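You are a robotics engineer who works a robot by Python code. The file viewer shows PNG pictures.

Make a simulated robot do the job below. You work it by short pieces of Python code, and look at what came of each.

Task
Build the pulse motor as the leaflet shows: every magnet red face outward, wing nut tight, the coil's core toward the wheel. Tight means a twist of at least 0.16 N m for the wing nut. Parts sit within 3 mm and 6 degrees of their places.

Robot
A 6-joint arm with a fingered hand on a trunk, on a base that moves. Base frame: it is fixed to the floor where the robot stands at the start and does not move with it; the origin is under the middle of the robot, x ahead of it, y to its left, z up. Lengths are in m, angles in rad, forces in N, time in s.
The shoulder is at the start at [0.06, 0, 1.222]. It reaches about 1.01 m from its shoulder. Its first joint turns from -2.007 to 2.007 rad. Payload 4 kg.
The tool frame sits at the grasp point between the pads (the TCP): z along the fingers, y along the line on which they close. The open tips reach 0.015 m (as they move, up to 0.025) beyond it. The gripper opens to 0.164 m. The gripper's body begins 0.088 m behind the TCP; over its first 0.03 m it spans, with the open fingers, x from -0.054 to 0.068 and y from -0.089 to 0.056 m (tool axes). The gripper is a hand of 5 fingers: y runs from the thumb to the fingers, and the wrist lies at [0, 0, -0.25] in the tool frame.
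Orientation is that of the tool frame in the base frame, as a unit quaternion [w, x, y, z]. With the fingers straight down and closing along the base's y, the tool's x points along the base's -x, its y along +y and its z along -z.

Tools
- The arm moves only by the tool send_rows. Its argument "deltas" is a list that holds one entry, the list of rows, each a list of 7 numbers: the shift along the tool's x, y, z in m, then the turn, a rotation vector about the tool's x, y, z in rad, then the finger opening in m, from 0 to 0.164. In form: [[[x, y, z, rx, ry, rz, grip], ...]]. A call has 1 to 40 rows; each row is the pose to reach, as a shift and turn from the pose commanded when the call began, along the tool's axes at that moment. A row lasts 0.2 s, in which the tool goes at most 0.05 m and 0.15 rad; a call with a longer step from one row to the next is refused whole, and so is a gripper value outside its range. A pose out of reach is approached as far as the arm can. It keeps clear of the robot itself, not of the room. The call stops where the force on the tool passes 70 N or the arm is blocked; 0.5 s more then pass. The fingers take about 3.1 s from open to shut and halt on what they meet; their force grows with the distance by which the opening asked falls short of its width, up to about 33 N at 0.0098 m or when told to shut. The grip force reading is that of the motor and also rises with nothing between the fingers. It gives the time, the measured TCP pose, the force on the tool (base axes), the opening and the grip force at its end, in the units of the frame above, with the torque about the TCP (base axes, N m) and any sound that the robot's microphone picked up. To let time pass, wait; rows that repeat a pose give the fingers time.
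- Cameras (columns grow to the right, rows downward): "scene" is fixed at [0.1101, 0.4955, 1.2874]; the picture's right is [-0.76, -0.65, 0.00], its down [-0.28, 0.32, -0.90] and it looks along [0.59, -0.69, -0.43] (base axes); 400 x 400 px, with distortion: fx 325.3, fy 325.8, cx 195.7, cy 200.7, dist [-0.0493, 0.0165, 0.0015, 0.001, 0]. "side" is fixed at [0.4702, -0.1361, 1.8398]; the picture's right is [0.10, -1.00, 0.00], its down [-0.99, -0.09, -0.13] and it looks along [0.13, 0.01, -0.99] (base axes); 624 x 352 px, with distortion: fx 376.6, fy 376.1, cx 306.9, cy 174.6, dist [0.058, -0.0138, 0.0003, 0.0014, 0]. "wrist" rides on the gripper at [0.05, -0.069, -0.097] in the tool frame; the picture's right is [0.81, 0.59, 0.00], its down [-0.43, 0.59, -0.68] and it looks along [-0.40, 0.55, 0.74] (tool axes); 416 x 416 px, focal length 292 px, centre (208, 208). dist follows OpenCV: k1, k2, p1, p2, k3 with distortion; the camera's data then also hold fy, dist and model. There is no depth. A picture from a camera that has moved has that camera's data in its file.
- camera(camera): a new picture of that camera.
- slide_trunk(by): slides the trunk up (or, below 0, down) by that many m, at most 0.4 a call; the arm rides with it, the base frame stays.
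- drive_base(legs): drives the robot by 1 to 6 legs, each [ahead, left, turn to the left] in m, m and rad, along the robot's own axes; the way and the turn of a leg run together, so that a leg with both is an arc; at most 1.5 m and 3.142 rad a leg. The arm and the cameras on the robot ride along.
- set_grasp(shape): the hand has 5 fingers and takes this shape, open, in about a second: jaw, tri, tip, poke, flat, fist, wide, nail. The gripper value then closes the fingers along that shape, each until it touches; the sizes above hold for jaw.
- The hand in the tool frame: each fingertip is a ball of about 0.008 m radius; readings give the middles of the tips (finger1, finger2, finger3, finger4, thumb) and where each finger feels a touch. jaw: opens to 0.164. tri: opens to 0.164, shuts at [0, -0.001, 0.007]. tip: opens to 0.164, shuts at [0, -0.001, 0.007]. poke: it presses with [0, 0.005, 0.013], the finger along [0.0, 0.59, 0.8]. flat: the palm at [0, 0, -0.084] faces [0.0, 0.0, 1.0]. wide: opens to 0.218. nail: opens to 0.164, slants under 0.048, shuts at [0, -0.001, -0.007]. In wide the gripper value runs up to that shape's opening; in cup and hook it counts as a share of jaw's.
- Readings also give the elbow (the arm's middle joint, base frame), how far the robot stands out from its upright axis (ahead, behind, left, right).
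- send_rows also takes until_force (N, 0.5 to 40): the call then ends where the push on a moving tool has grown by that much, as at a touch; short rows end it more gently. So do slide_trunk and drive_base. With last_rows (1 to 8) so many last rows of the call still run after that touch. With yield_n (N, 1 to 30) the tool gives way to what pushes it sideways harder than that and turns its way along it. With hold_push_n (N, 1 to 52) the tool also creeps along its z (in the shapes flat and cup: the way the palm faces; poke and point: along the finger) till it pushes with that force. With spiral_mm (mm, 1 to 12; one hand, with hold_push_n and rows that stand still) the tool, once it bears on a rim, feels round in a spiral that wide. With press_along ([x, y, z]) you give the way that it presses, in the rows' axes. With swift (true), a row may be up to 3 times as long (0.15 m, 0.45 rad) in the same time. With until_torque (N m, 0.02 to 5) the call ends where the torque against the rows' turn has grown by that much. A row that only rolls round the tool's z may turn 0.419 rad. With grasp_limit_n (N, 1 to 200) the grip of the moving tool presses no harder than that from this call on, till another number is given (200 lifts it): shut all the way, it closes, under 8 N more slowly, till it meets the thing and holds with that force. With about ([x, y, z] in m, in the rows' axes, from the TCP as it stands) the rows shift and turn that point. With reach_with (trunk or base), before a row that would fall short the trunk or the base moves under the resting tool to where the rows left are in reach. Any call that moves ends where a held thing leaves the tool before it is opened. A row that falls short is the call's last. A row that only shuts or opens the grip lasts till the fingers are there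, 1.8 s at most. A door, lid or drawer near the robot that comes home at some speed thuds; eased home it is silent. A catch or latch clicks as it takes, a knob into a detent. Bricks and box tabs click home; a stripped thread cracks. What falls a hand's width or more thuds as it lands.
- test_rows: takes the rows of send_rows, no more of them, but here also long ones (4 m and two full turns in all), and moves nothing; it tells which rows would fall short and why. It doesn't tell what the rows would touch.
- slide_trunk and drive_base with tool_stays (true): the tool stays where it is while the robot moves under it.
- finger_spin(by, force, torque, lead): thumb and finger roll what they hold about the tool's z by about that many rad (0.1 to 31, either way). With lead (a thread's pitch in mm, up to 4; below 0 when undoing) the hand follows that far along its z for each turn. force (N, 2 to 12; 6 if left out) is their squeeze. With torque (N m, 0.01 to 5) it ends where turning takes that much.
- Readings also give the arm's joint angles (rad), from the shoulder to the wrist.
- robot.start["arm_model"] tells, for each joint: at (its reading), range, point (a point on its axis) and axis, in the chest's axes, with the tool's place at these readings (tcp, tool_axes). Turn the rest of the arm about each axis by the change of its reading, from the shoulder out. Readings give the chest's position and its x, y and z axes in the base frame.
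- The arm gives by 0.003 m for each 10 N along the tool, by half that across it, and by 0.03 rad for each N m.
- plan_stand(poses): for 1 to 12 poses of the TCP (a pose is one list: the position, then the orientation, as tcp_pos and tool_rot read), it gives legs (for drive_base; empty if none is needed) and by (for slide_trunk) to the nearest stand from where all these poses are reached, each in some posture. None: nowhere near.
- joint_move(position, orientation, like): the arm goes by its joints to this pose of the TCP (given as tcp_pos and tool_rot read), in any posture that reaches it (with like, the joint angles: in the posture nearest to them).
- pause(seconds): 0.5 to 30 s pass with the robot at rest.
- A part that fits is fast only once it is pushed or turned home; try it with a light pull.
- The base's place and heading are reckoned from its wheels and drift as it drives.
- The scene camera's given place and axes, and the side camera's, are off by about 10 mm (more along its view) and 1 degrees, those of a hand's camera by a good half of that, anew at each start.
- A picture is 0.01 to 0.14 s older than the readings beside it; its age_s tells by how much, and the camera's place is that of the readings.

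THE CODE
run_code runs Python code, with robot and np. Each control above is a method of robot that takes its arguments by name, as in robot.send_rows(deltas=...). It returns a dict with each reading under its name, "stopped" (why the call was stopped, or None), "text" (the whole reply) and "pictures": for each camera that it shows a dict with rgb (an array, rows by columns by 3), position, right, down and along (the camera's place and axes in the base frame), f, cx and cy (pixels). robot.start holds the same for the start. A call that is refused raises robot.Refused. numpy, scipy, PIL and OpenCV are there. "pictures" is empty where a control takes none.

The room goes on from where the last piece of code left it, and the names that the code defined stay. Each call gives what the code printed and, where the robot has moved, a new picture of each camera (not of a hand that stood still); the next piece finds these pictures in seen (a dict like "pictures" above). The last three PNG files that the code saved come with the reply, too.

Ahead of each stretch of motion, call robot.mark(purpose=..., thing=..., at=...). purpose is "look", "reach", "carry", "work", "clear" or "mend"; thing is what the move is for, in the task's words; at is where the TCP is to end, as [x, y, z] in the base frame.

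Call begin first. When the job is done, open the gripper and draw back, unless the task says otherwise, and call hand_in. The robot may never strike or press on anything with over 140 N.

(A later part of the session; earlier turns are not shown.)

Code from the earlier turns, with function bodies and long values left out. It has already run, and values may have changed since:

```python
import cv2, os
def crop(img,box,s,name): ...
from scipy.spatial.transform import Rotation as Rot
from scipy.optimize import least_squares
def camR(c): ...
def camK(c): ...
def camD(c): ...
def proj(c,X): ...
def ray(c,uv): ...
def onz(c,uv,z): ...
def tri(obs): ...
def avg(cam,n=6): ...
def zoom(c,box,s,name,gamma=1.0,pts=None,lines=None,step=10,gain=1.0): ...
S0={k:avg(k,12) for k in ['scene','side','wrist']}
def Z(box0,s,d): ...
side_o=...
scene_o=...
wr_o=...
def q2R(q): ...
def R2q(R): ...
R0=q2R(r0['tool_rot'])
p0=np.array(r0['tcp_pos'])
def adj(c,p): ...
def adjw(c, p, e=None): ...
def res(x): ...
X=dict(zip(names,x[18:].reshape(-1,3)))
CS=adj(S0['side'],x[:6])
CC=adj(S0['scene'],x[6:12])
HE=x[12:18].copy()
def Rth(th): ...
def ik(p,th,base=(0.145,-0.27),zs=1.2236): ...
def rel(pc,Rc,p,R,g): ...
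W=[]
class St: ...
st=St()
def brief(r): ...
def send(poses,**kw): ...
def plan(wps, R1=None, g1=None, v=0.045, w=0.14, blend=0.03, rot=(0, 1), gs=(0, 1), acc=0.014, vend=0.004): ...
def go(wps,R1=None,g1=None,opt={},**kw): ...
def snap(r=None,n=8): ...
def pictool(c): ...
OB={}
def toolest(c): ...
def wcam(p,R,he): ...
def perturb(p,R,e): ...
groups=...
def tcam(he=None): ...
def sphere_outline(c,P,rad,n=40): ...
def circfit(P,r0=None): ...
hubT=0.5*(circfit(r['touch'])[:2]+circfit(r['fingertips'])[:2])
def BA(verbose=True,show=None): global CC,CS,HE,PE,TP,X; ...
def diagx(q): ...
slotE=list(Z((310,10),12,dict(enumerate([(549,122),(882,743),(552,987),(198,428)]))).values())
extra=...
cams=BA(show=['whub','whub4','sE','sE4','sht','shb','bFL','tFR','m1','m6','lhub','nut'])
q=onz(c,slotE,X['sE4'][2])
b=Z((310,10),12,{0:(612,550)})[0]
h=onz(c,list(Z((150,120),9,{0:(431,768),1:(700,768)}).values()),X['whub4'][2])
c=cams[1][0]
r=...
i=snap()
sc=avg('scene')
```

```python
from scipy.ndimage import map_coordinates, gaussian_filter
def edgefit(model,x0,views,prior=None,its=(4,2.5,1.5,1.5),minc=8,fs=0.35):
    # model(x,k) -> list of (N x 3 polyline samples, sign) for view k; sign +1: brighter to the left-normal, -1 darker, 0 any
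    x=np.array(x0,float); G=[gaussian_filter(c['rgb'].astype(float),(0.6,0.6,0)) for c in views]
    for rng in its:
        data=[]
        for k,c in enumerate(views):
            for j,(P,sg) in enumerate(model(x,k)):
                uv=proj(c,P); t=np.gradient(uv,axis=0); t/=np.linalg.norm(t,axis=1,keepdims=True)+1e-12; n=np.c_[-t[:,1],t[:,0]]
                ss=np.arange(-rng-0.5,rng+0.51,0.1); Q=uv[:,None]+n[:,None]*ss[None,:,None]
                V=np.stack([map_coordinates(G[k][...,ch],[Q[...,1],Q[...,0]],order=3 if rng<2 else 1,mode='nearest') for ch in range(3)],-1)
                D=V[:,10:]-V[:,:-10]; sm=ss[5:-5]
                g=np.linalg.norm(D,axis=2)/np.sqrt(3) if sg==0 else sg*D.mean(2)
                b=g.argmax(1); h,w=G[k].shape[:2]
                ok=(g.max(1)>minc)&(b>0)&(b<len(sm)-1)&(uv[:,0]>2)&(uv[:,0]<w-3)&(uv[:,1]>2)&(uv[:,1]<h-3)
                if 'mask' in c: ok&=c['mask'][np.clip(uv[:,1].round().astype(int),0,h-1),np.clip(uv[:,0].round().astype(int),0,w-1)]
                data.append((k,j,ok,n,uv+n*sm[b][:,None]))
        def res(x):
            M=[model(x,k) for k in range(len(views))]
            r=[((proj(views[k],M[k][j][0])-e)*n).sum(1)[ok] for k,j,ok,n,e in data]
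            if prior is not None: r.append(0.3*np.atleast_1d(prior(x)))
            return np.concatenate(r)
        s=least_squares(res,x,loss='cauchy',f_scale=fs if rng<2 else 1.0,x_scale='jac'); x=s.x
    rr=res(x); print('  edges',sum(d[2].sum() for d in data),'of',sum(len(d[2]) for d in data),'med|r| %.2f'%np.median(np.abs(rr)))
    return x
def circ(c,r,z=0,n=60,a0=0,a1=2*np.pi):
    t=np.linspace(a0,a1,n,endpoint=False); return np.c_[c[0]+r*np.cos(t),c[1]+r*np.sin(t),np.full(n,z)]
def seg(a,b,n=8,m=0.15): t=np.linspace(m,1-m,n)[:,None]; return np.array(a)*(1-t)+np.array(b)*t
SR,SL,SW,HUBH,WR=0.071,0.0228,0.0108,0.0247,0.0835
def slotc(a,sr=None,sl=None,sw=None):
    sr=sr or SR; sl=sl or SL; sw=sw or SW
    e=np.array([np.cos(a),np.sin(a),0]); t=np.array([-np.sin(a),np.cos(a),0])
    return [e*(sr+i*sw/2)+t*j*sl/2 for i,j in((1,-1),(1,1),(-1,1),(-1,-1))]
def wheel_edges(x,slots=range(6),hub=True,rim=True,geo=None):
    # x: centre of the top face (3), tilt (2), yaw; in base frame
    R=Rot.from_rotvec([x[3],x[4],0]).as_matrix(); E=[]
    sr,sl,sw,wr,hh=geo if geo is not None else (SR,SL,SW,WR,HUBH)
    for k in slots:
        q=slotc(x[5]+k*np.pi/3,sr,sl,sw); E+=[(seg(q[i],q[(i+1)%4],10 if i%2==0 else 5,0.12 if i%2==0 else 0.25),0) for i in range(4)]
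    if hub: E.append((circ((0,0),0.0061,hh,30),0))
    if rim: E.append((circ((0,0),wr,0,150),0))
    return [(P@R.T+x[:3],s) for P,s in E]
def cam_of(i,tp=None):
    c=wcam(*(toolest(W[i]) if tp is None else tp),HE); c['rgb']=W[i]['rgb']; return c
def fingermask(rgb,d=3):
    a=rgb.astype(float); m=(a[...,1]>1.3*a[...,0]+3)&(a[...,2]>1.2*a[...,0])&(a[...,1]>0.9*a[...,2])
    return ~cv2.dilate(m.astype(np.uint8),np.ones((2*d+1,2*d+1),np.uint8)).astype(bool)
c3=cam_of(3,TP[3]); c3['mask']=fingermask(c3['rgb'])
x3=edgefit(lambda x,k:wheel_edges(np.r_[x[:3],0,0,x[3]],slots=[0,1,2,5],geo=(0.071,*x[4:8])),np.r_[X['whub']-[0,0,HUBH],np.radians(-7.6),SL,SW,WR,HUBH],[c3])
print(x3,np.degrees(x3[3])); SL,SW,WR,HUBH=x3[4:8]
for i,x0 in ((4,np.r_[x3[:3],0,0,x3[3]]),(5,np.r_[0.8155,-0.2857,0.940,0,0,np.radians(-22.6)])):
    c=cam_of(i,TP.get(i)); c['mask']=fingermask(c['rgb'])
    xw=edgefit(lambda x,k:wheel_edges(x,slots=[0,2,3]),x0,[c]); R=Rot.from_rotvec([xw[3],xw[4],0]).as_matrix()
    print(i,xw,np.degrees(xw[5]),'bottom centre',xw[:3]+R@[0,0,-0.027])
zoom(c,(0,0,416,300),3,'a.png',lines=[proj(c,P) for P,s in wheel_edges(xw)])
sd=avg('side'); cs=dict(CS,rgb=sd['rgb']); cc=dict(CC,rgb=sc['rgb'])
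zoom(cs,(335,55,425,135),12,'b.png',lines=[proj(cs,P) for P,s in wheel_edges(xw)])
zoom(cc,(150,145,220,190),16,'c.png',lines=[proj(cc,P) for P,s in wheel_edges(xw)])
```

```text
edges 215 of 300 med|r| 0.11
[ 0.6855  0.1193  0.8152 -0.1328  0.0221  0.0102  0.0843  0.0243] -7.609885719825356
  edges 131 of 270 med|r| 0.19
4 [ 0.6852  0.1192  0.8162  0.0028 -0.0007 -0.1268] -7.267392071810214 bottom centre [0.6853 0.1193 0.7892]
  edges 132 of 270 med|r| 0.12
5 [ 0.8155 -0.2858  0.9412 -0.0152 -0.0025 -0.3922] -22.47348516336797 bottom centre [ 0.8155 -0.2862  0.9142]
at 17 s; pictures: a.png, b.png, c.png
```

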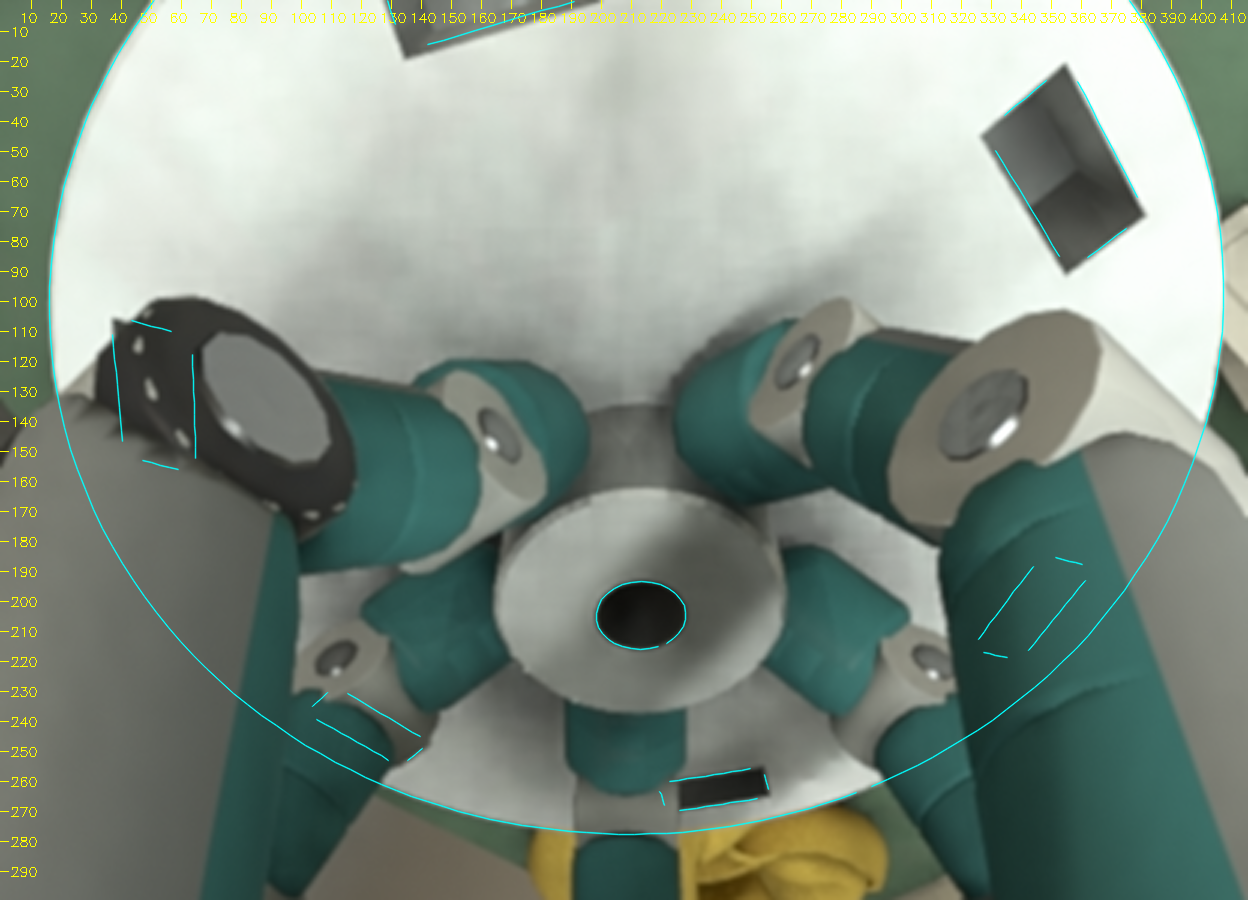

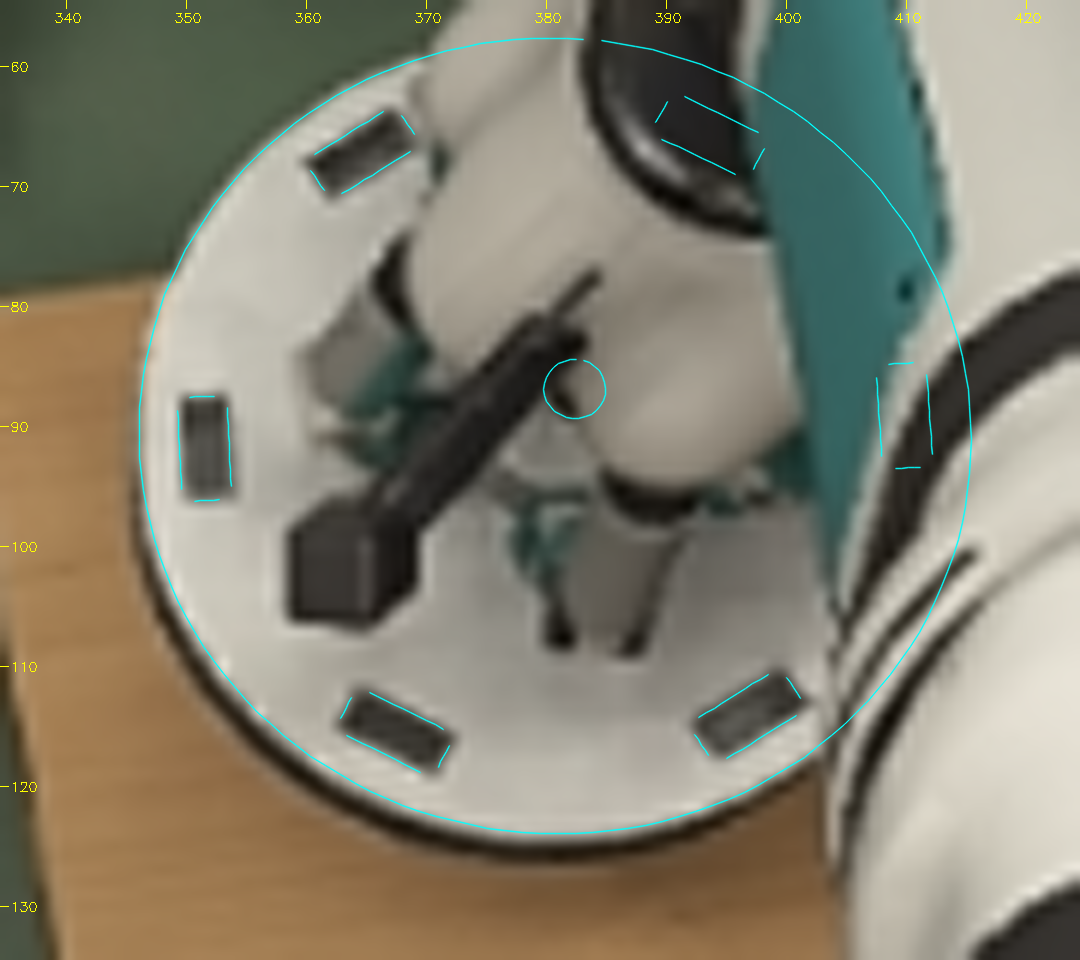

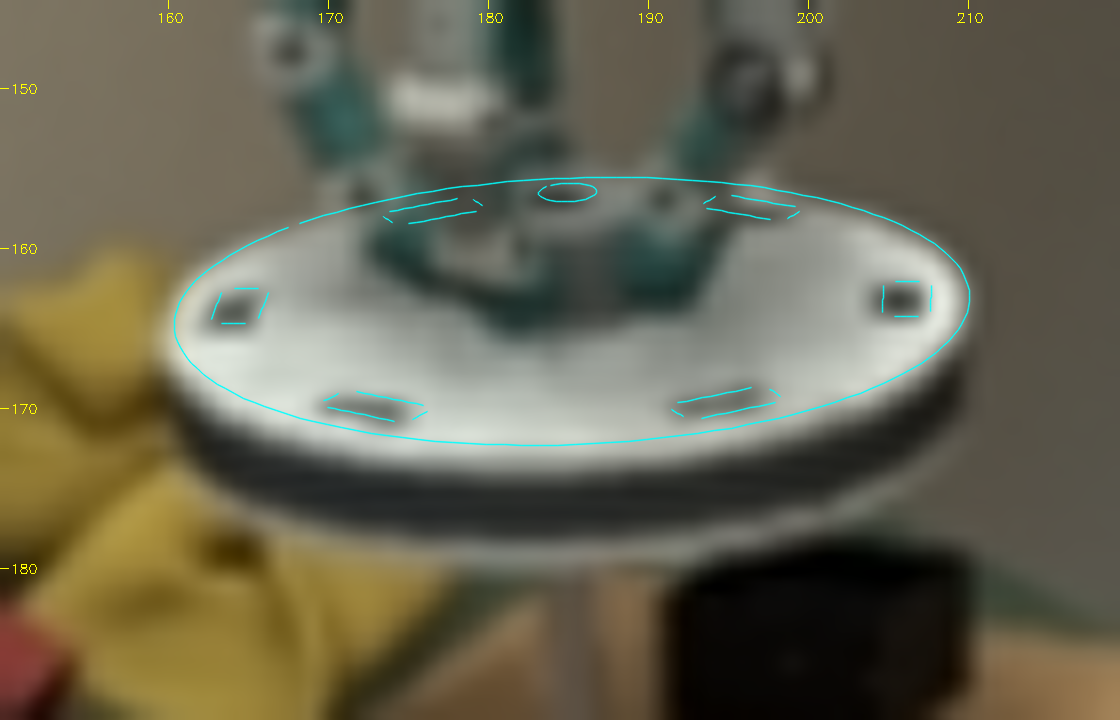

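```python
robot.mark(purpose="carry",thing="wheel",at=[0.8155,-0.2868,0.855])
pA=st.p+[0.0005,0,0]; RA=Rot.from_rotvec([0.011,0.002,0]).as_matrix()@st.R
ps=[(pA-[0,0,d],RA,st.g) for d in np.r_[0.003,0.006,0.009,0.012,0.015,np.arange(0.02,0.116,0.005)]]
r=send(ps,until_force=6)
i=snap()
```

```text
t 22.3 p [0.8154, -0.2873, 0.8604] th 0.0 zax [-0.003  0.011 -1.   ] F [-1.9, 0.8, -1.3] T [0.02, 0.04, -0.01] w 0.0316 ff 33.0 | stopped: stopped in row 24: the force on the tool changed by as much as was asked; the commanded pose now lies on the row's line, as far along as the tool got
    touch: [[0.0199, -0.0056, 0.0069], [0.0121, 0.0166, 0.0072], [-0.0114, 0.0151, 0.0056], [-0.0168, -0.006, 0.0055], [-0.0005, -0.0189, 0.0062]]
    joints allow a turn about the tool's z of: [2.967, -2.967]
    stopped in row 24: the force on the tool changed by as much as was asked; the commanded pose now lies on the row's line, as far along as the tool got
W 6 cam in cmd [ 0.0518 -0.0711 -0.094 ] cam in read [ 0.0518 -0.0711 -0.094 ] read-cmd [0. 0. 0.]
at 22 s; pictures: scene, wrist, side
```

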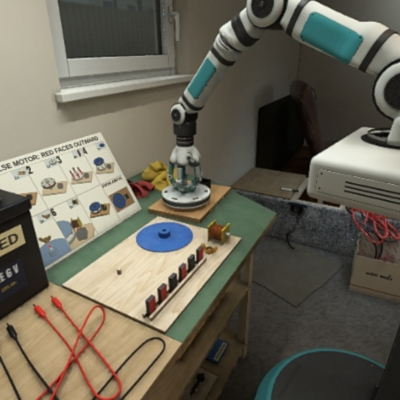

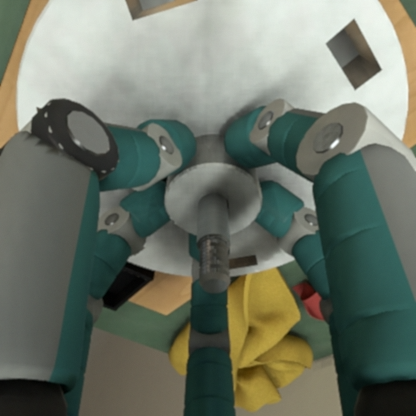

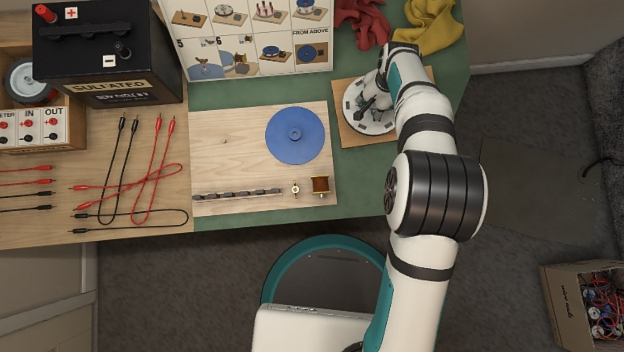

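```python
zoom(W[6],(170,170,260,310),10,'b.png',gamma=0.7)
st.p,st.R=toolest(W[6]); st.R=RA
robot.mark(purpose="clear",thing="wheel",at=[0.76,-0.25,0.945])
ps=[(st.p.copy(),st.R,0.07)]; st.g=0.07
ps+=plan([st.p+[0,0,0.085],(0.76,-0.25,0.945)],Rth(0),0.11,blend=0.025,rot=(0.3,1),gs=(0.2,1))
r=send(ps)
r=robot.set_grasp(shape='tip'); st.r=r; st.g=0.164; brief(r); print(r['fingertips'])
i=snap(); zoom(W[i],(0,0,416,416),3,'a.png',gamma=1.0,step=20)
```

```text
t 25.5 p [0.7599, -0.2499, 0.9449] th 0.1 zax [ 0.    -0.003 -1.   ] F [0.4, 0.7, -0.2] T [0.01, -0.01, 0.02] w 0.1087 ff 0.1 | stopped: None
    joints allow a turn about the tool's z of: [2.967, -2.967]
t 26.4 p [0.76, -0.25, 0.945] th 0.1 zax [-0.001 -0.001 -1.   ] F [-0.7, 0.1, -0.5] T [-0.01, -0.02, 0.04] w 0.1605 ff 0.1 | stopped: None
[[0.1108, -0.036, -0.0089], [0.0528, 0.0728, 0.0071], [-0.0527, 0.0719, 0.0068], [-0.1071, -0.0351, -0.0063], [0.0002, -0.09, 0.0071]]
W 7 cam in cmd [ 0.0495 -0.0712 -0.0966] cam in read [ 0.0495 -0.0713 -0.0966] read-cmd [0. 0. 0.]
at 26 s; pictures: scene, wrist, side, b.png, a.png
```

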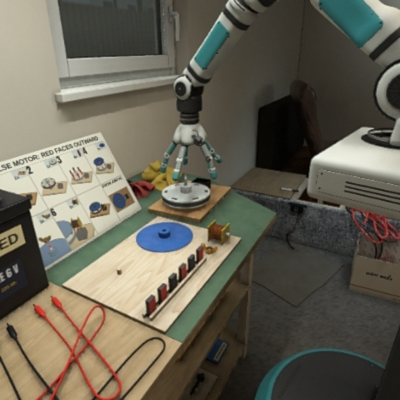

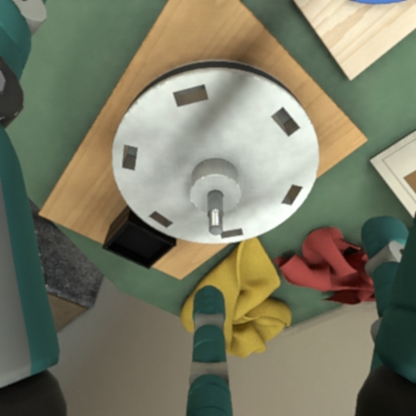

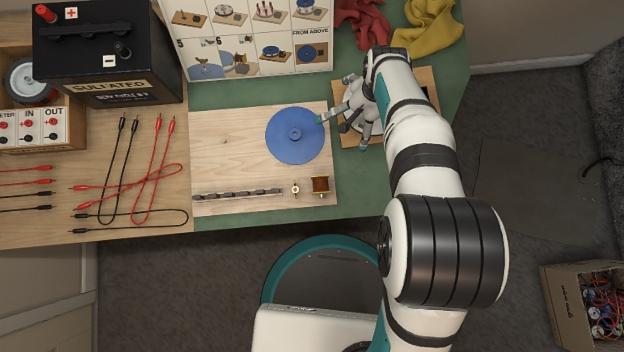

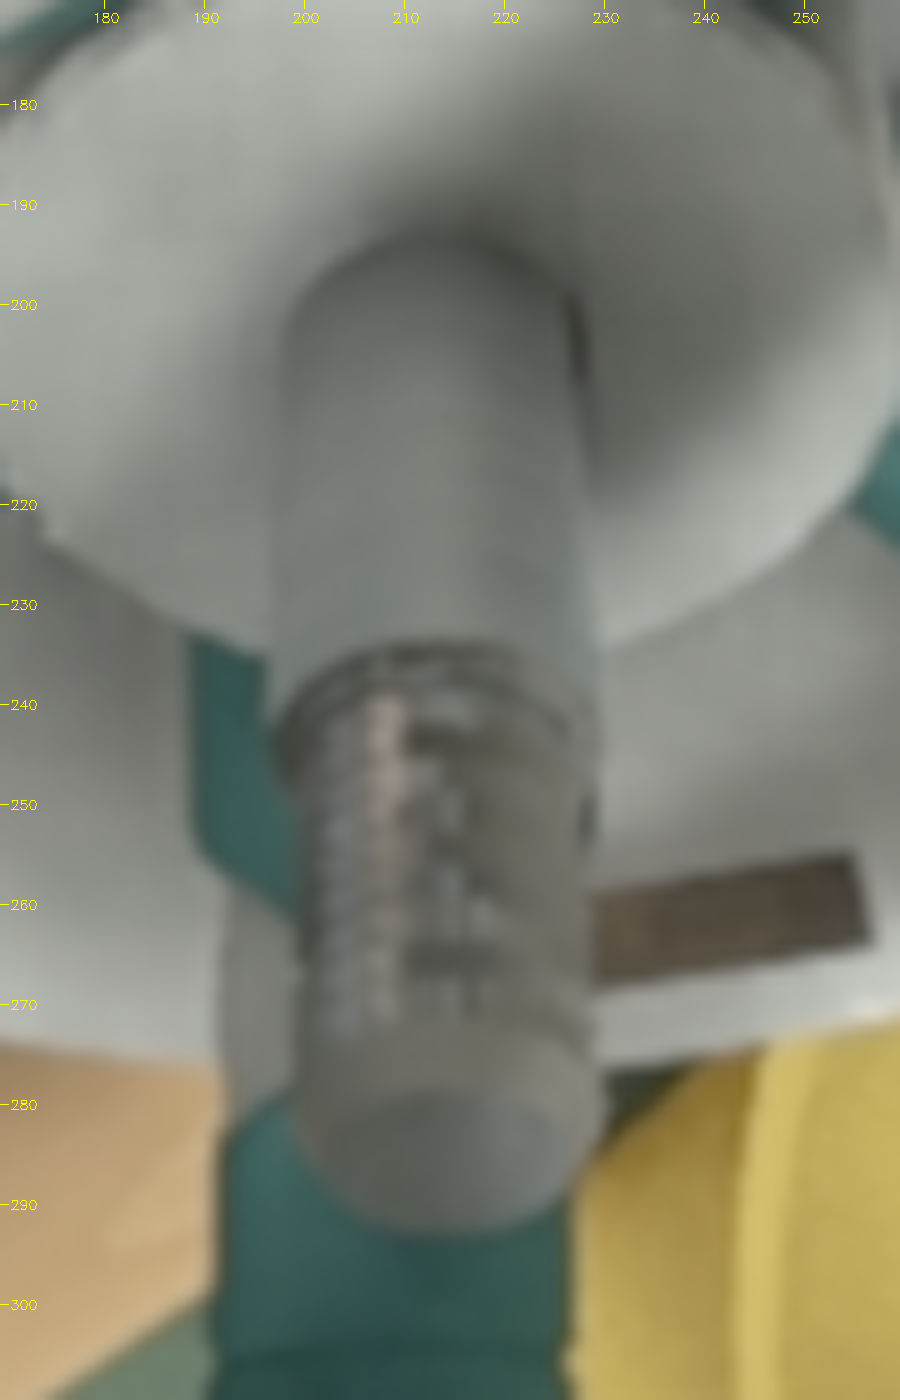

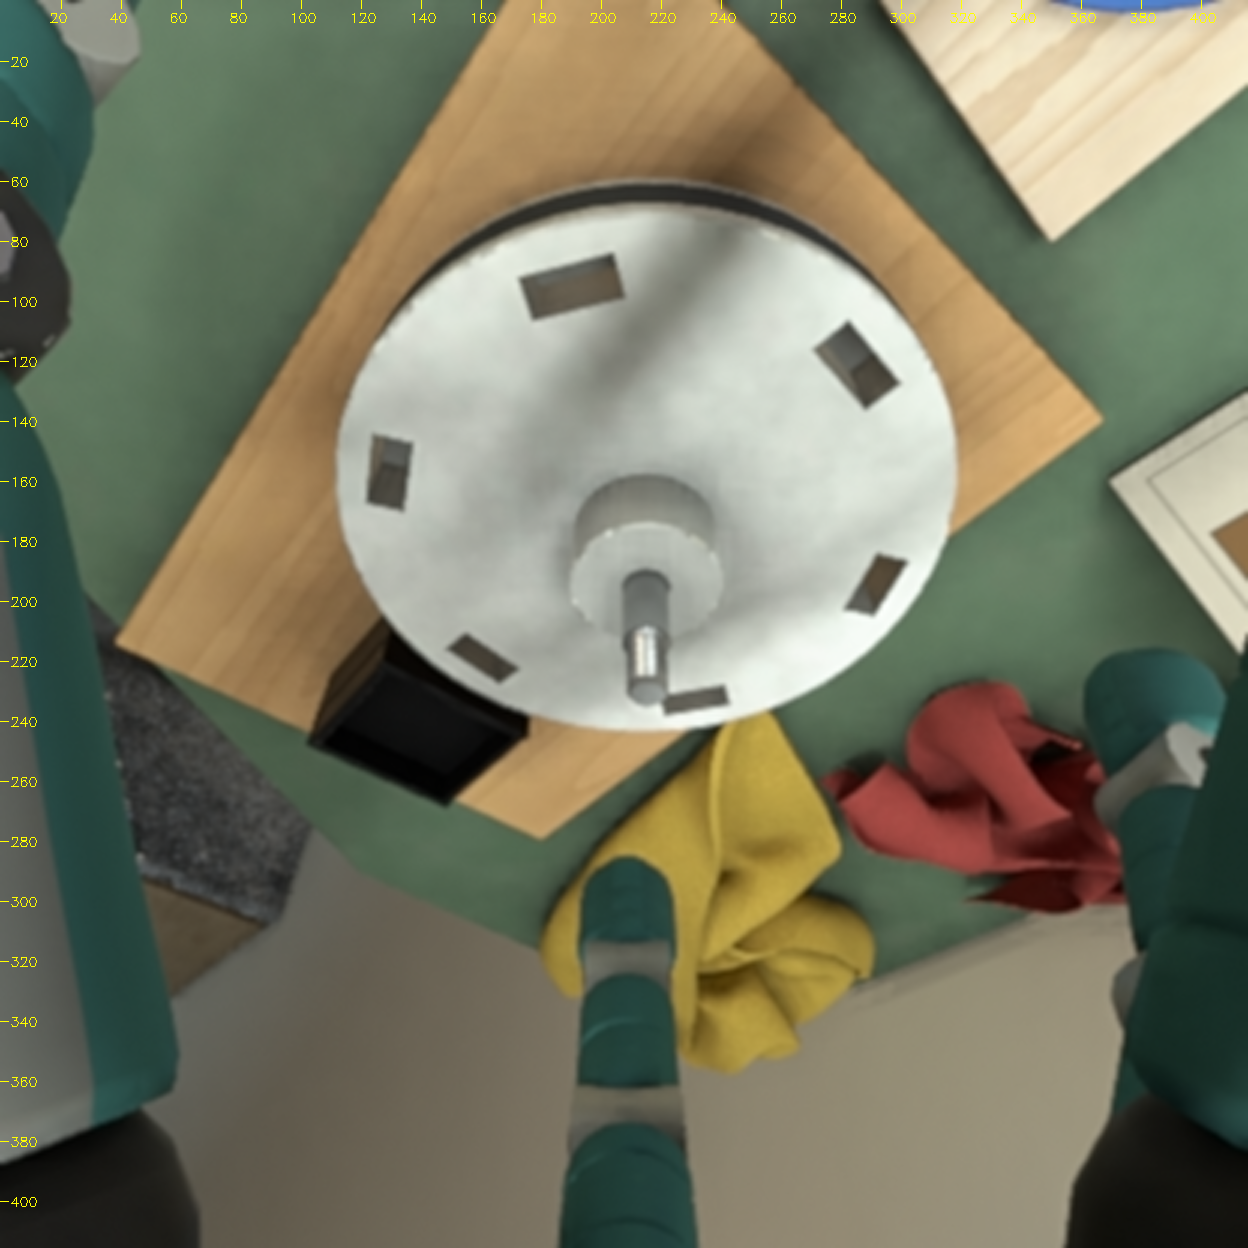

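```python
robot.mark(purpose="reach",thing="magnet",at=[0.5564,-0.0426,0.87])
r=go([(0.5564,-0.0426,0.925),(0.5564,-0.0426,0.87)],Rth(10.3),0.034,blend=0.06,gs=(0,0.7))
print(r['fingertips'])
i=snap(); zoom(W[i],(0,0,416,416),3,'a.png',gamma=0.9,step=20)
zoom(W[7],(30,50,400,290),4,'b.png',step=20)
sc=avg('scene'); zoom(sc,(150,160,270,290),8,'c.png',gamma=0.7)
```

```text
t 28.9 p [0.5567, -0.0453, 0.8686] th 10.3 zax [ 0.003 -0.003 -1.   ] F [-0.3, -0.2, 0.9] T [-0.01, 0.03, -0.01] w 0.0464 ff 0.0 | stopped: None
    joints allow a turn about the tool's z of: [2.618, -3.316]
[[0.109, -0.0348, -0.0069], [0.0166, 0.0229, 0.0066], [-0.0168, 0.023, 0.0068], [-0.1115, -0.0362, -0.0089], [-0.0001, -0.0352, 0.0073]]
W 8 cam in cmd [ 0.0493 -0.071  -0.094 ] cam in read [ 0.0517 -0.0706 -0.0957] read-cmd [ 0.0003 -0.0027 -0.0014]
at 29 s; pictures: scene, wrist, side, a.png, b.png, c.png
```

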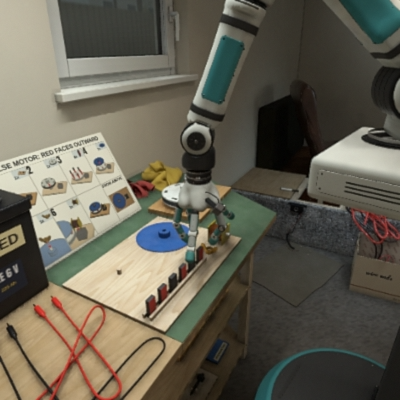

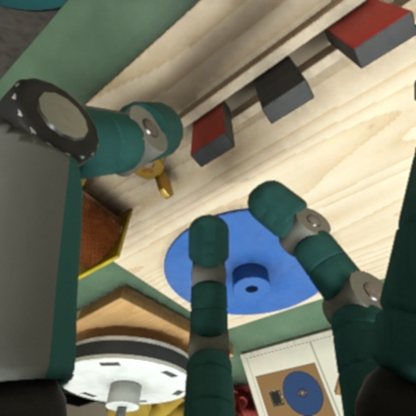

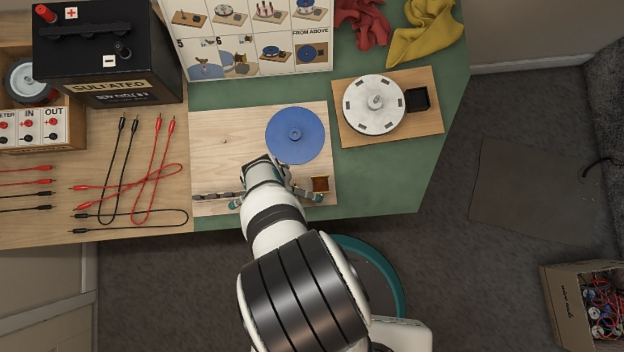

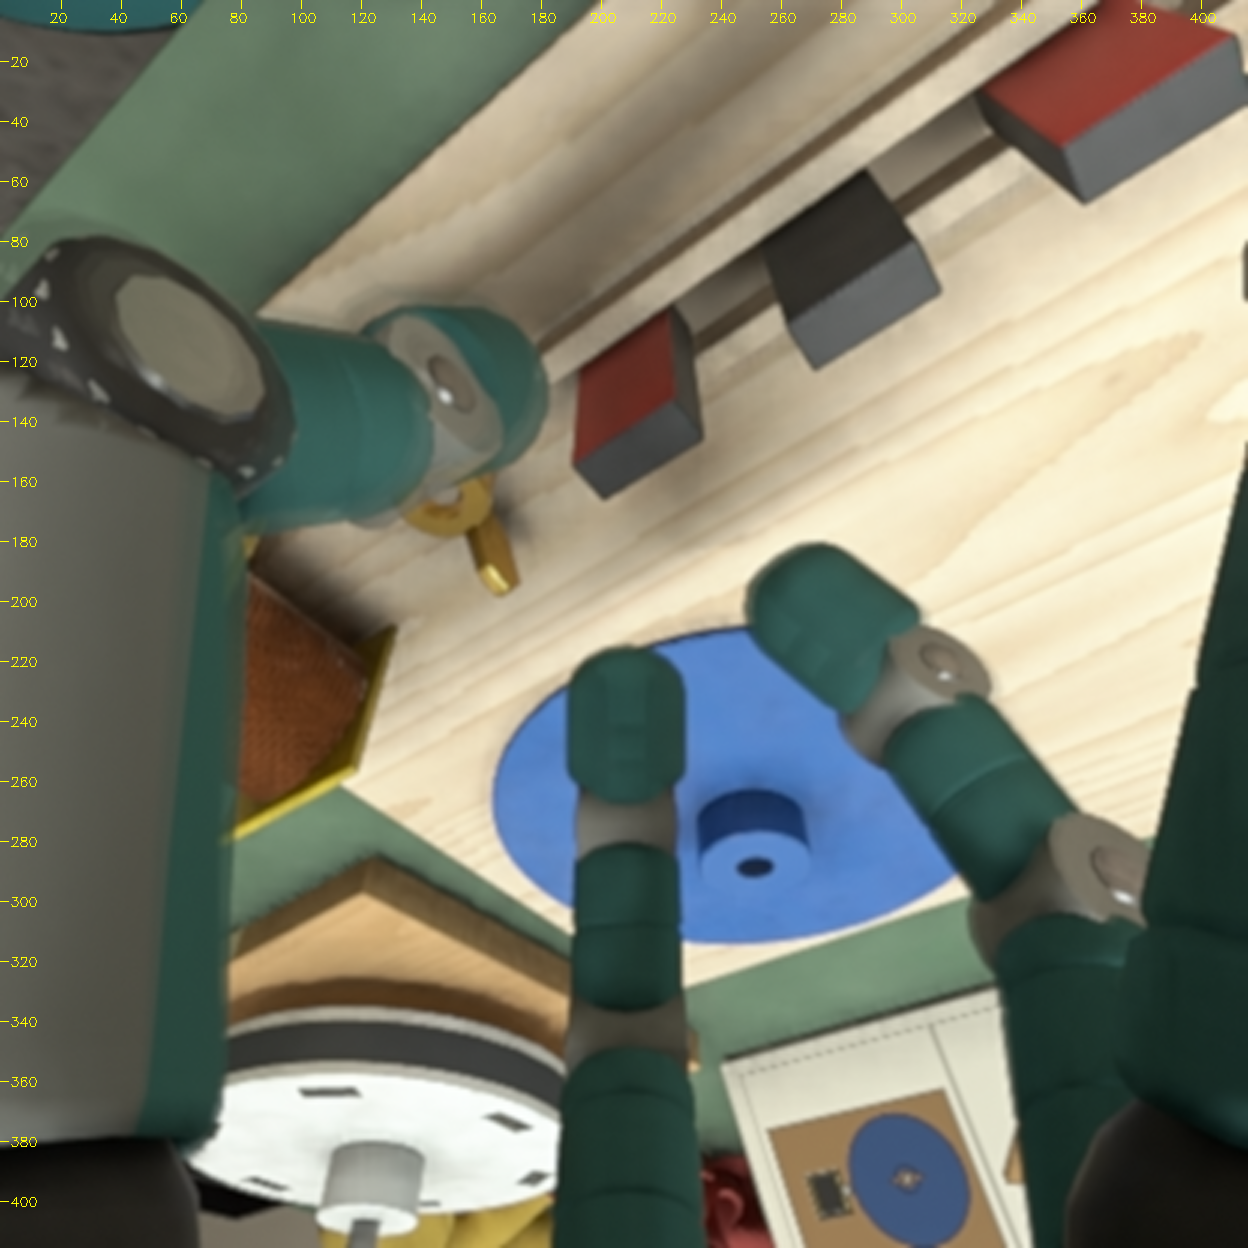

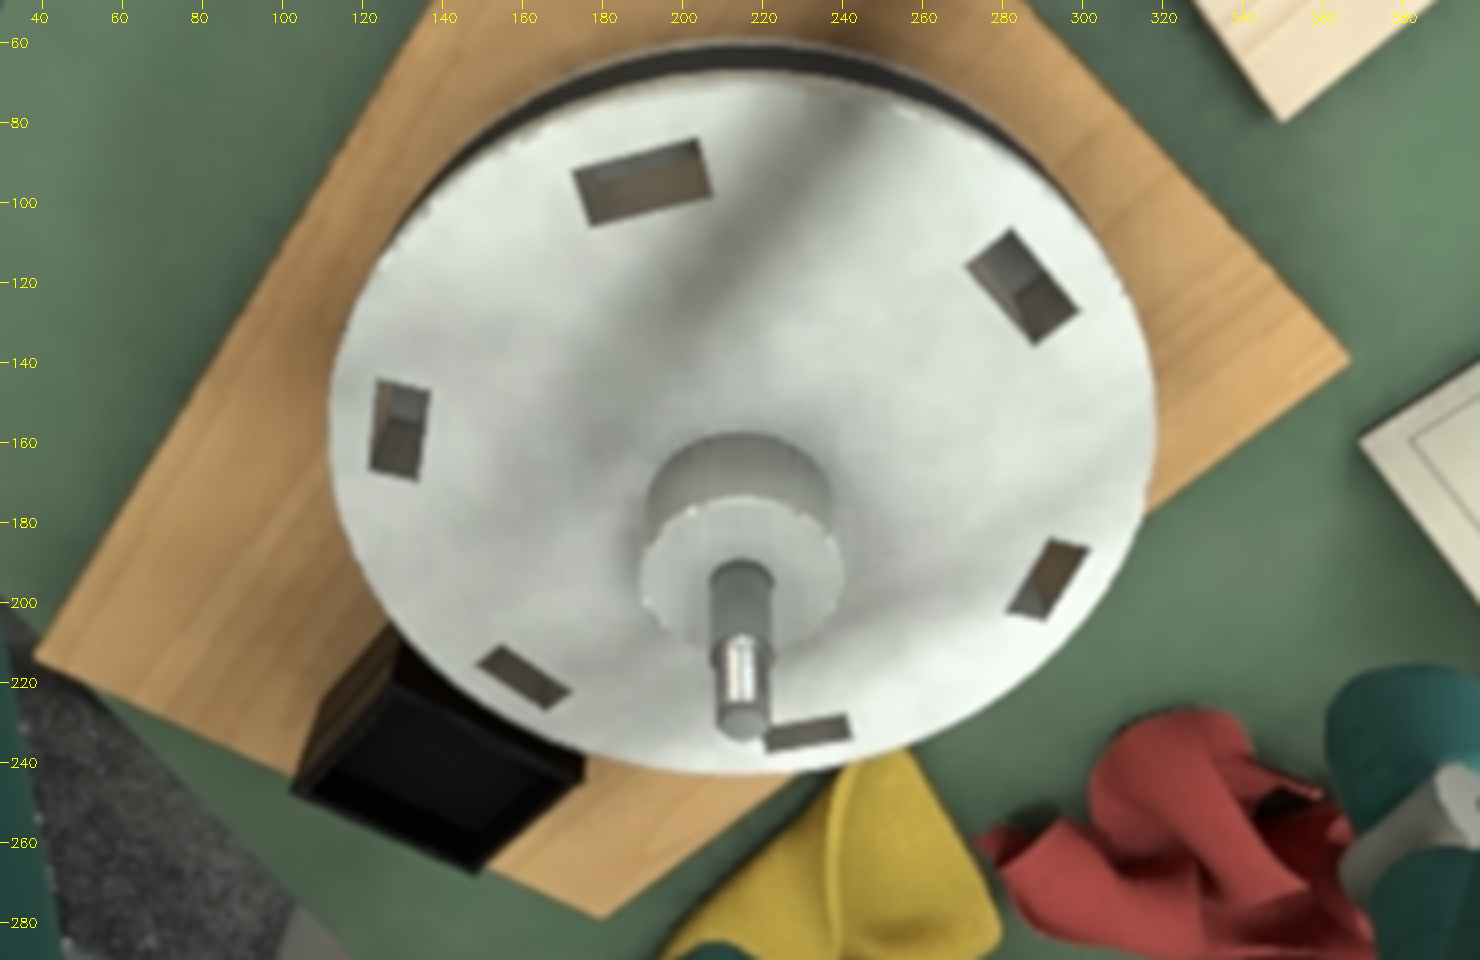

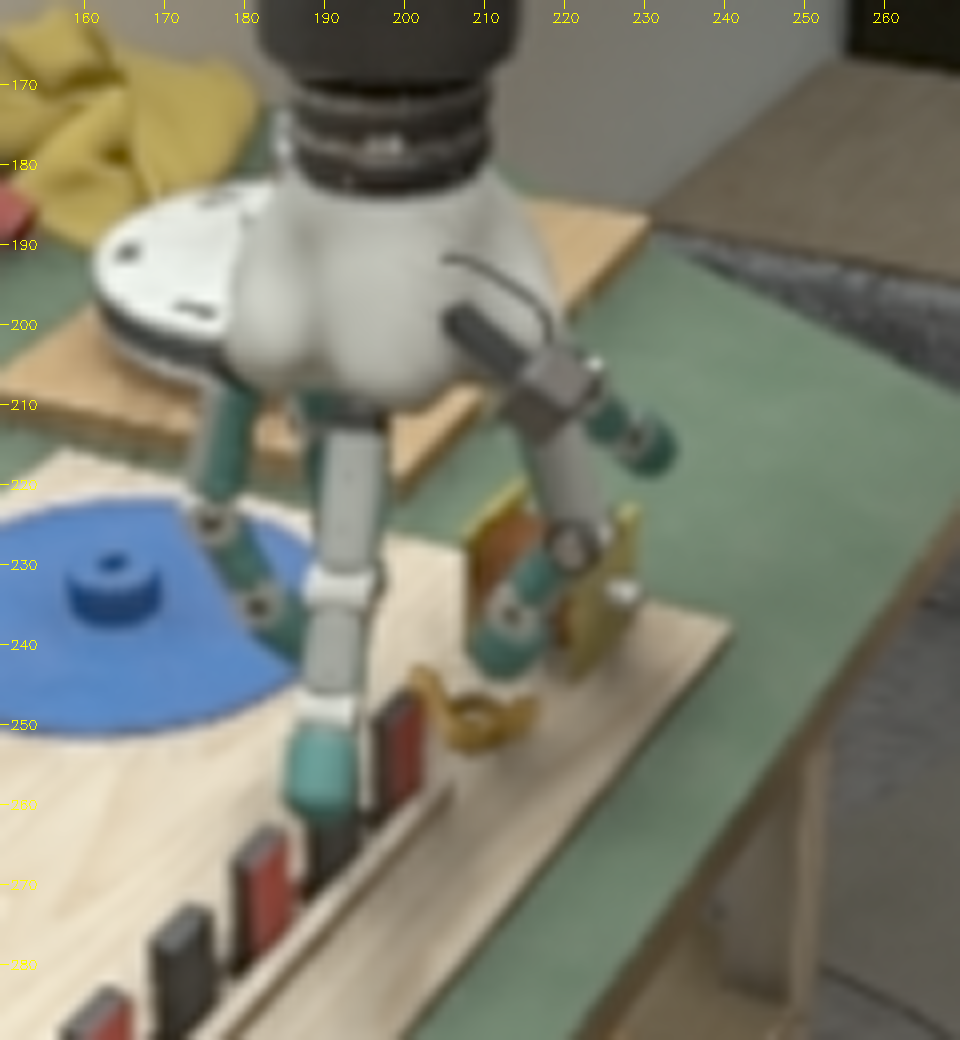

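```python
c=avg('wrist',8); print(c['position'],W[8]['position']); W[8]['rgb']=c['rgb']
for c in W[4:]:
    p,R=pictool(c); print(p-c['tcp'],p-c['cmd'][0],Rot.from_matrix(R@c['R'].T).as_rotvec(),Rot.from_matrix(R@c['cmd'][1].T).as_rotvec())
OB[7]=Z((30,50),4,dict(bNR=(33,656),bFR=(601,919),bFL=(1352,358),tFR=(1283,123),leaf=(1359,441),sht=(743,723),hFR=(475,876),hNR=(290,791)))
def mag_edges(c,yaw,top,cam,w=0.02,t=0.008,h=0.046,tilt=(0,0),vlo=0.03,n=8):
    # visible edges of a magnet; c: centre of the top face; yaw: heading of its face normal
    R=Rot.from_rotvec([tilt[0],tilt[1],0]).as_matrix()@Rot.from_rotvec([0,0,yaw]).as_matrix(); o=np.array([c[0],c[1],top])
    q=[np.array([i*t/2,j*w/2,0]) for i,j in((1,-1),(1,1),(-1,1),(-1,-1))]
    E=[(seg(q[i],q[(i+1)%4],n if i%2==0 else 4,0.12 if i%2==0 else 0.25),0) for i in range(4)]
    for i in cam: E.append((seg(q[i],q[i]-[0,0,vlo],n,0.1),0))
    return [(P@R.T+o,s) for P,s in E]
c=cam_of(8)
ed=sum([mag_edges(X[m],np.radians(10.3),X[m][2],[0,1,2,3]) for m in ['m6','m5','m4']],[])
zoom(c,(180,0,416,180),6,'a.png',gamma=0.7,lines=[proj(c,P) for P,s in ed])
zoom(c,(60,200,330,416),5,'b.png',pts=proj(c,[X[k] for k in ['lhub','bNL','leaf','cFL','nut']]))
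```

```text
[ 0.4777 -0.0068  0.964 ] [ 0.4777 -0.0068  0.964 ]
[-0.0006  0.0001  0.0002] [-0.0017 -0.0012  0.0002] [-0.0006 -0.0014 -0.0005] [ 0.0003  0.003  -0.0013]
[-0.0023  0.0015 -0.0003] [-0.0039  0.0001  0.0013] [ 0.002   0.0022 -0.0025] [0.0006 0.0036 0.0003]
[-0.0023  0.0018 -0.003 ] [-0.0023  0.0018 -0.003 ] [-0.0006  0.0005  0.0009] [-0.0006  0.0005  0.0009]
[-0.0024 -0.0006 -0.0003] [-0.0024 -0.0006 -0.0003] [-0.0015 -0.0009  0.0001] [-0.0029  0.0005  0.0015]
[-0.002   0.0017 -0.0013] [-0.0017 -0.001  -0.0027] [ 0.0018 -0.0004  0.0016] [-0.0008 -0.0035  0.0016]
at 29 s; pictures: a.png, b.png
```

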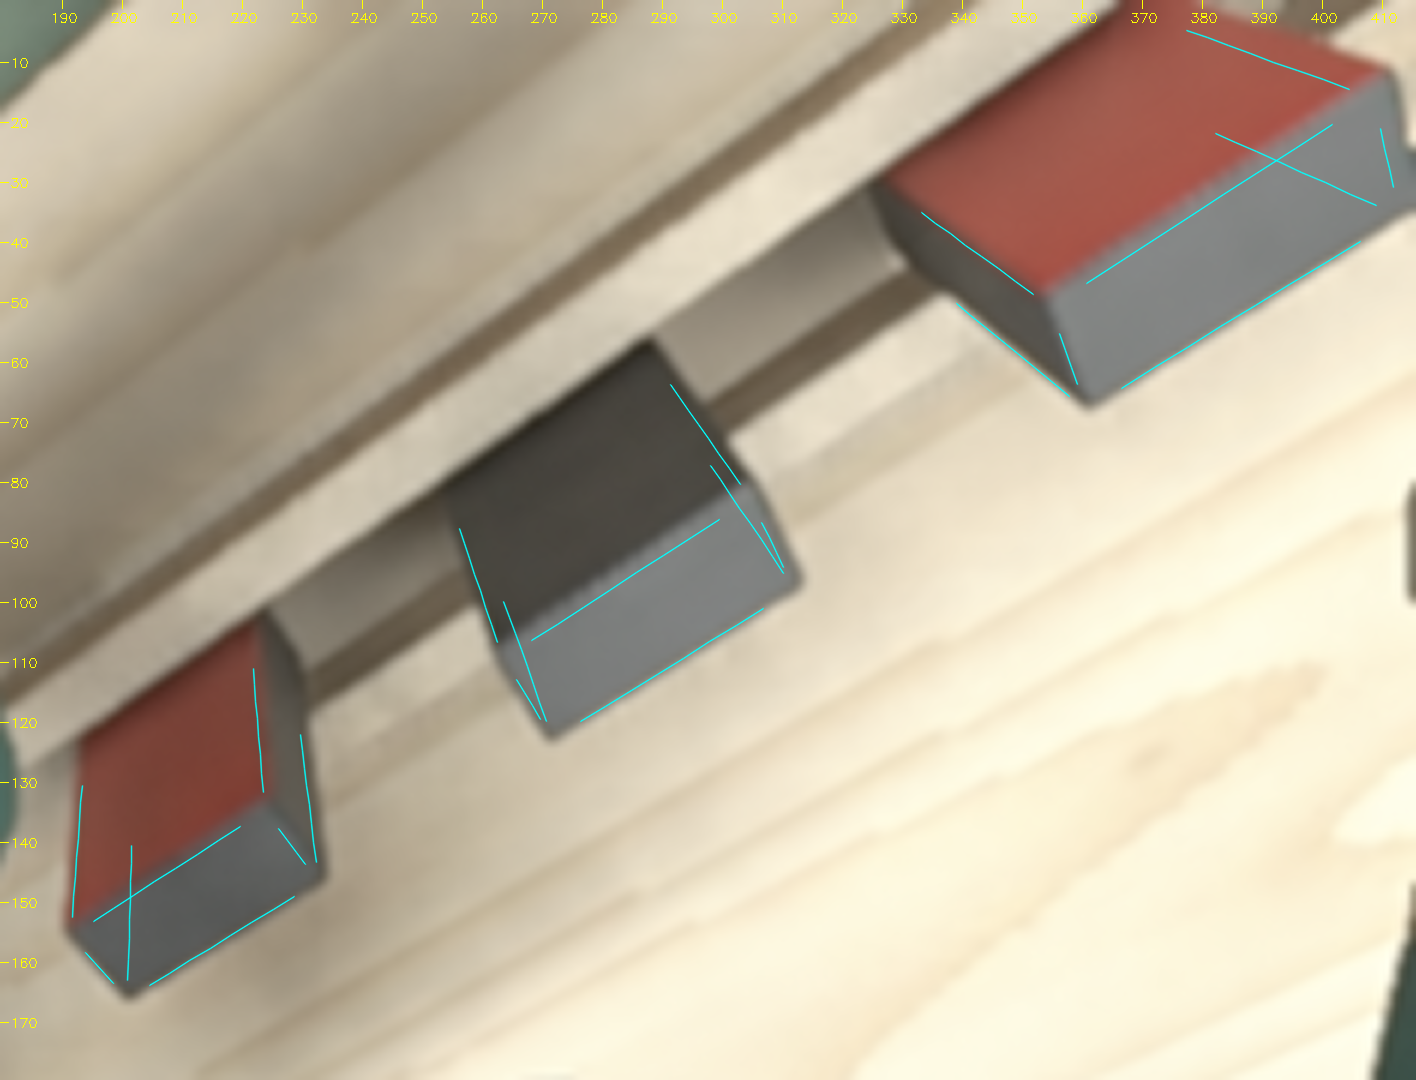

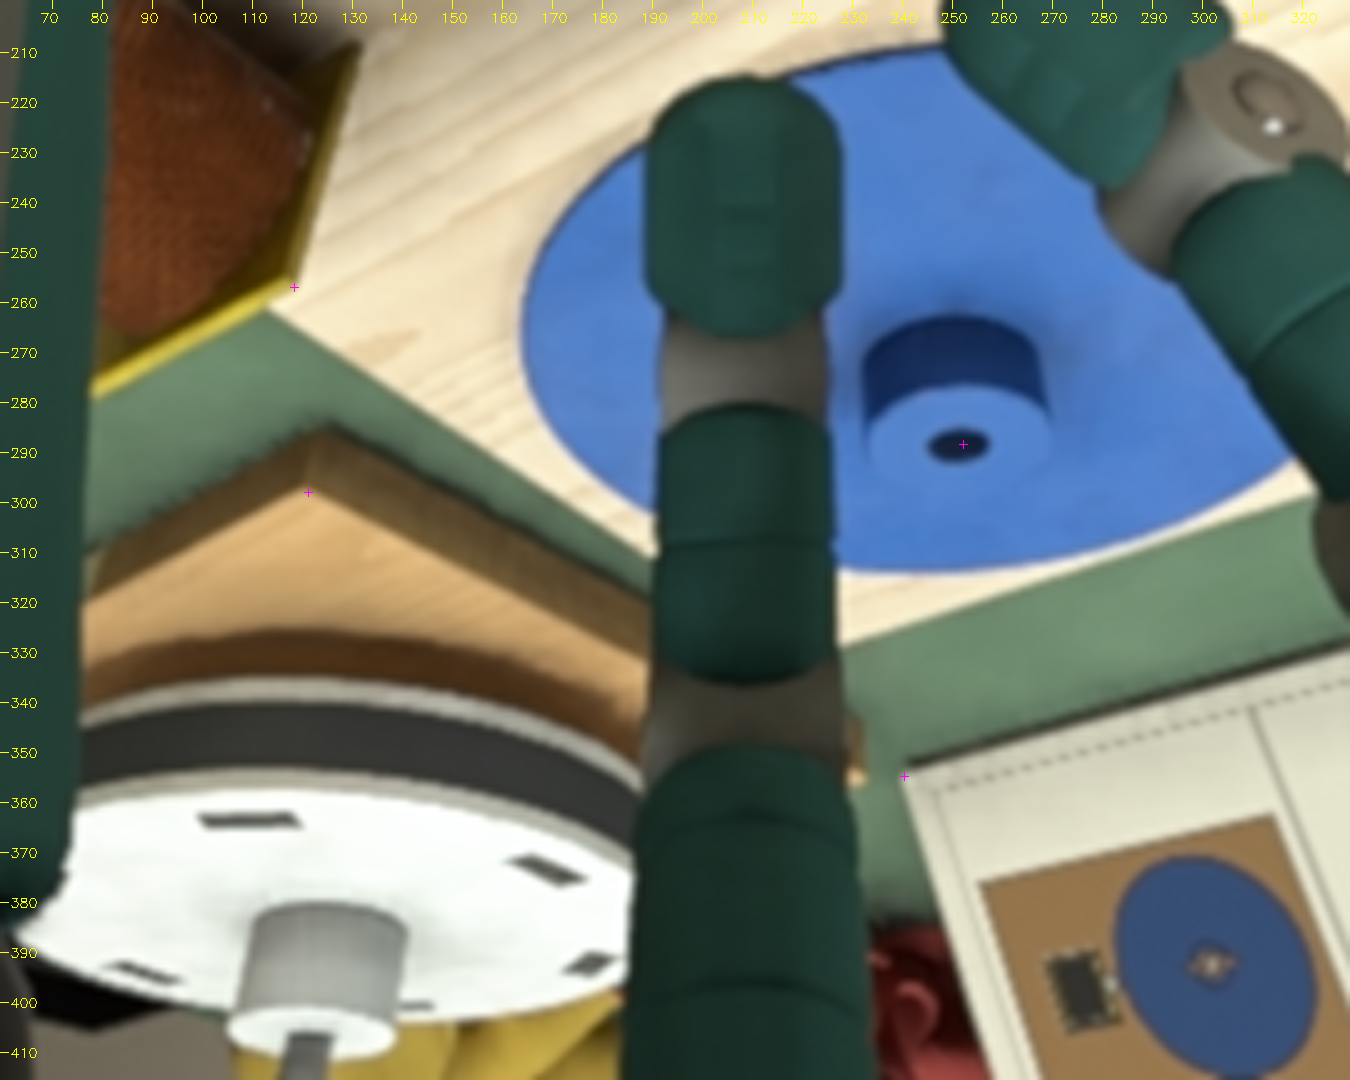

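```python
def zz(b,s,pts): return list(Z(b,s,dict(enumerate(pts))).values())
q6=zz((180,0),6,[(64,929),(267,795),(328,877),(129,1001)]); q5=zz((180,0),6,[(495,645),(751,479),(805,582),(551,743)]); q4=zz((180,0),6,[(1040,296),(1390,66),(1416,208),(1086,411)])
OB[8]=dict(m6=diagx(q6),m5=diagx(q5),m4=diagx(q4)); OB[8].update(Z((60,200),5,dict(lhub=(958,446),bNL=(308,489),leaf=(904,772),cFL=(292,284))))
cams=BA(show=['m1','m2','m3','m4','m5','m6','sht','shb','lhub','nut','tFR','bFL'])
c=cams[8][0]
for q,m in((q6,'m6'),(q5,'m5'),(q4,'m4')):
    P=onz(c,q,X[m][2]); d=P-np.roll(P,1,0); print(m,np.linalg.norm(d,axis=1),np.degrees(np.arctan2(d[:,1],d[:,0])).round(1))
c7=cam_of(7,TP[7]); c7['mask']=fingermask(c7['rgb'])
xw=edgefit(lambda x,k:wheel_edges(x[:6],hub=False,rim=False,geo=(0.071,x[6],x[7],WR,HUBH)),np.r_[0.8163,-0.2857,0.8395,0,0,np.radians(-22.5),SL,SW],[c7])
print(xw,np.degrees(xw[5]))
sd=avg('side'); cs=dict(CS,rgb=sd['rgb'])
x2=edgefit(lambda x,k:wheel_edges(np.r_[x[:2],xw[2:5],x[2]],hub=False,rim=False),np.r_[xw[:2],xw[5]],[cs],its=(1.5,1.2)); print(x2,np.degrees(x2[2]))
zoom(c7,(100,50,330,250),6,'a.png',lines=[proj(c7,P) for P,s in wheel_edges(xw)])
```

```text
cost 58.996216135726335 HE [-0.0038  0.0048  0.0021 -0.0101  0.0002 -0.0013] sd [0.0005 0.0006 0.002  0.0009 0.0011 0.0013]
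[[-0.0007 -0.0035  0.0006  0.0005  0.0002 -0.0025]
 [-0.      0.      0.0004 -0.0001 -0.     -0.0001]
 [ 0.0002  0.0002 -0.0004  0.0002 -0.0001 -0.0003]
 [-0.0004 -0.0003  0.0001 -0.0002  0.0002  0.0005]
 [ 0.0003 -0.0002 -0.0001  0.0002  0.0001 -0.0001]
 [-0.0003  0.0003 -0.0002 -0.      0.      0.    ]
 [-0.     -0.0001 -0.0005  0.      0.0003  0.0001]
 [ 0.0003  0.0001  0.0004 -0.0002 -0.0003  0.    ]]
side rms 0.16 {}
scene rms 0.18 {}
w0 rms 0.25 {'tNL': [0.0, 0.8]}
0 rms 0.25 {'hFR': [-0.8, 0.0]}
1 rms 0.25 {}
2 rms 0.21 {}
3 rms 0.08 {}
4 rms 0.02 {}
7 rms 0.16 {}
8 rms 0.17 {}
bFL [ 0.888  -0.164   0.7998] [0.0006 0.0005 0.002 ]
lhub [ 0.7207 -0.0779  0.8111] [0.0006 0.0005 0.002 ]
m1 [0.5193 0.163  0.8344] [0.0009 0.0009 0.0021]
m2 [0.5268 0.1215 0.8344] [0.0009 0.0009 0.0021]
m3 [0.5342 0.0802 0.8344] [0.0009 0.0008 0.0021]
m4 [0.5417 0.0394 0.8344] [0.0007 0.0007 0.0021]
m5 [ 0.5488 -0.0011  0.8344] [0.0007 0.0006 0.0021]
m6 [ 0.5565 -0.0423  0.8344] [0.0007 0.0006 0.0021]
nut [ 0.5664 -0.0942  0.8013] [0.001  0.0009 0.0023]
shb [ 0.8161 -0.2855  0.8015] [0.0005 0.0005 0.0021]
sht [ 0.8162 -0.2855  0.9022] [0.0005 0.0005 0.002 ]
tFR [ 0.833  -0.1582  0.7887] [0.0006 0.0005 0.0021]
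m6 [0.0091 0.021  0.0092 0.0208] [-169.3  100.8   10.   -79.3]
m5 [0.0096 0.0206 0.0093 0.0212] [-171.5  100.3   11.8  -78.8]
m4 [0.0091 0.0215 0.0093 0.021 ] [-167.8  100.8    8.8  -79.7]
  edges 180 of 180 med|r| 0.10
[ 0.8166 -0.2855  0.8401  0.0018  0.0017 -0.3775  0.0221  0.0101] -21.626612439486046
  edges 180 of 180 med|r| 0.10
[ 0.8163 -0.2855 -0.3794] -21.738258736682017
at 29 s; pictures: a.png
```

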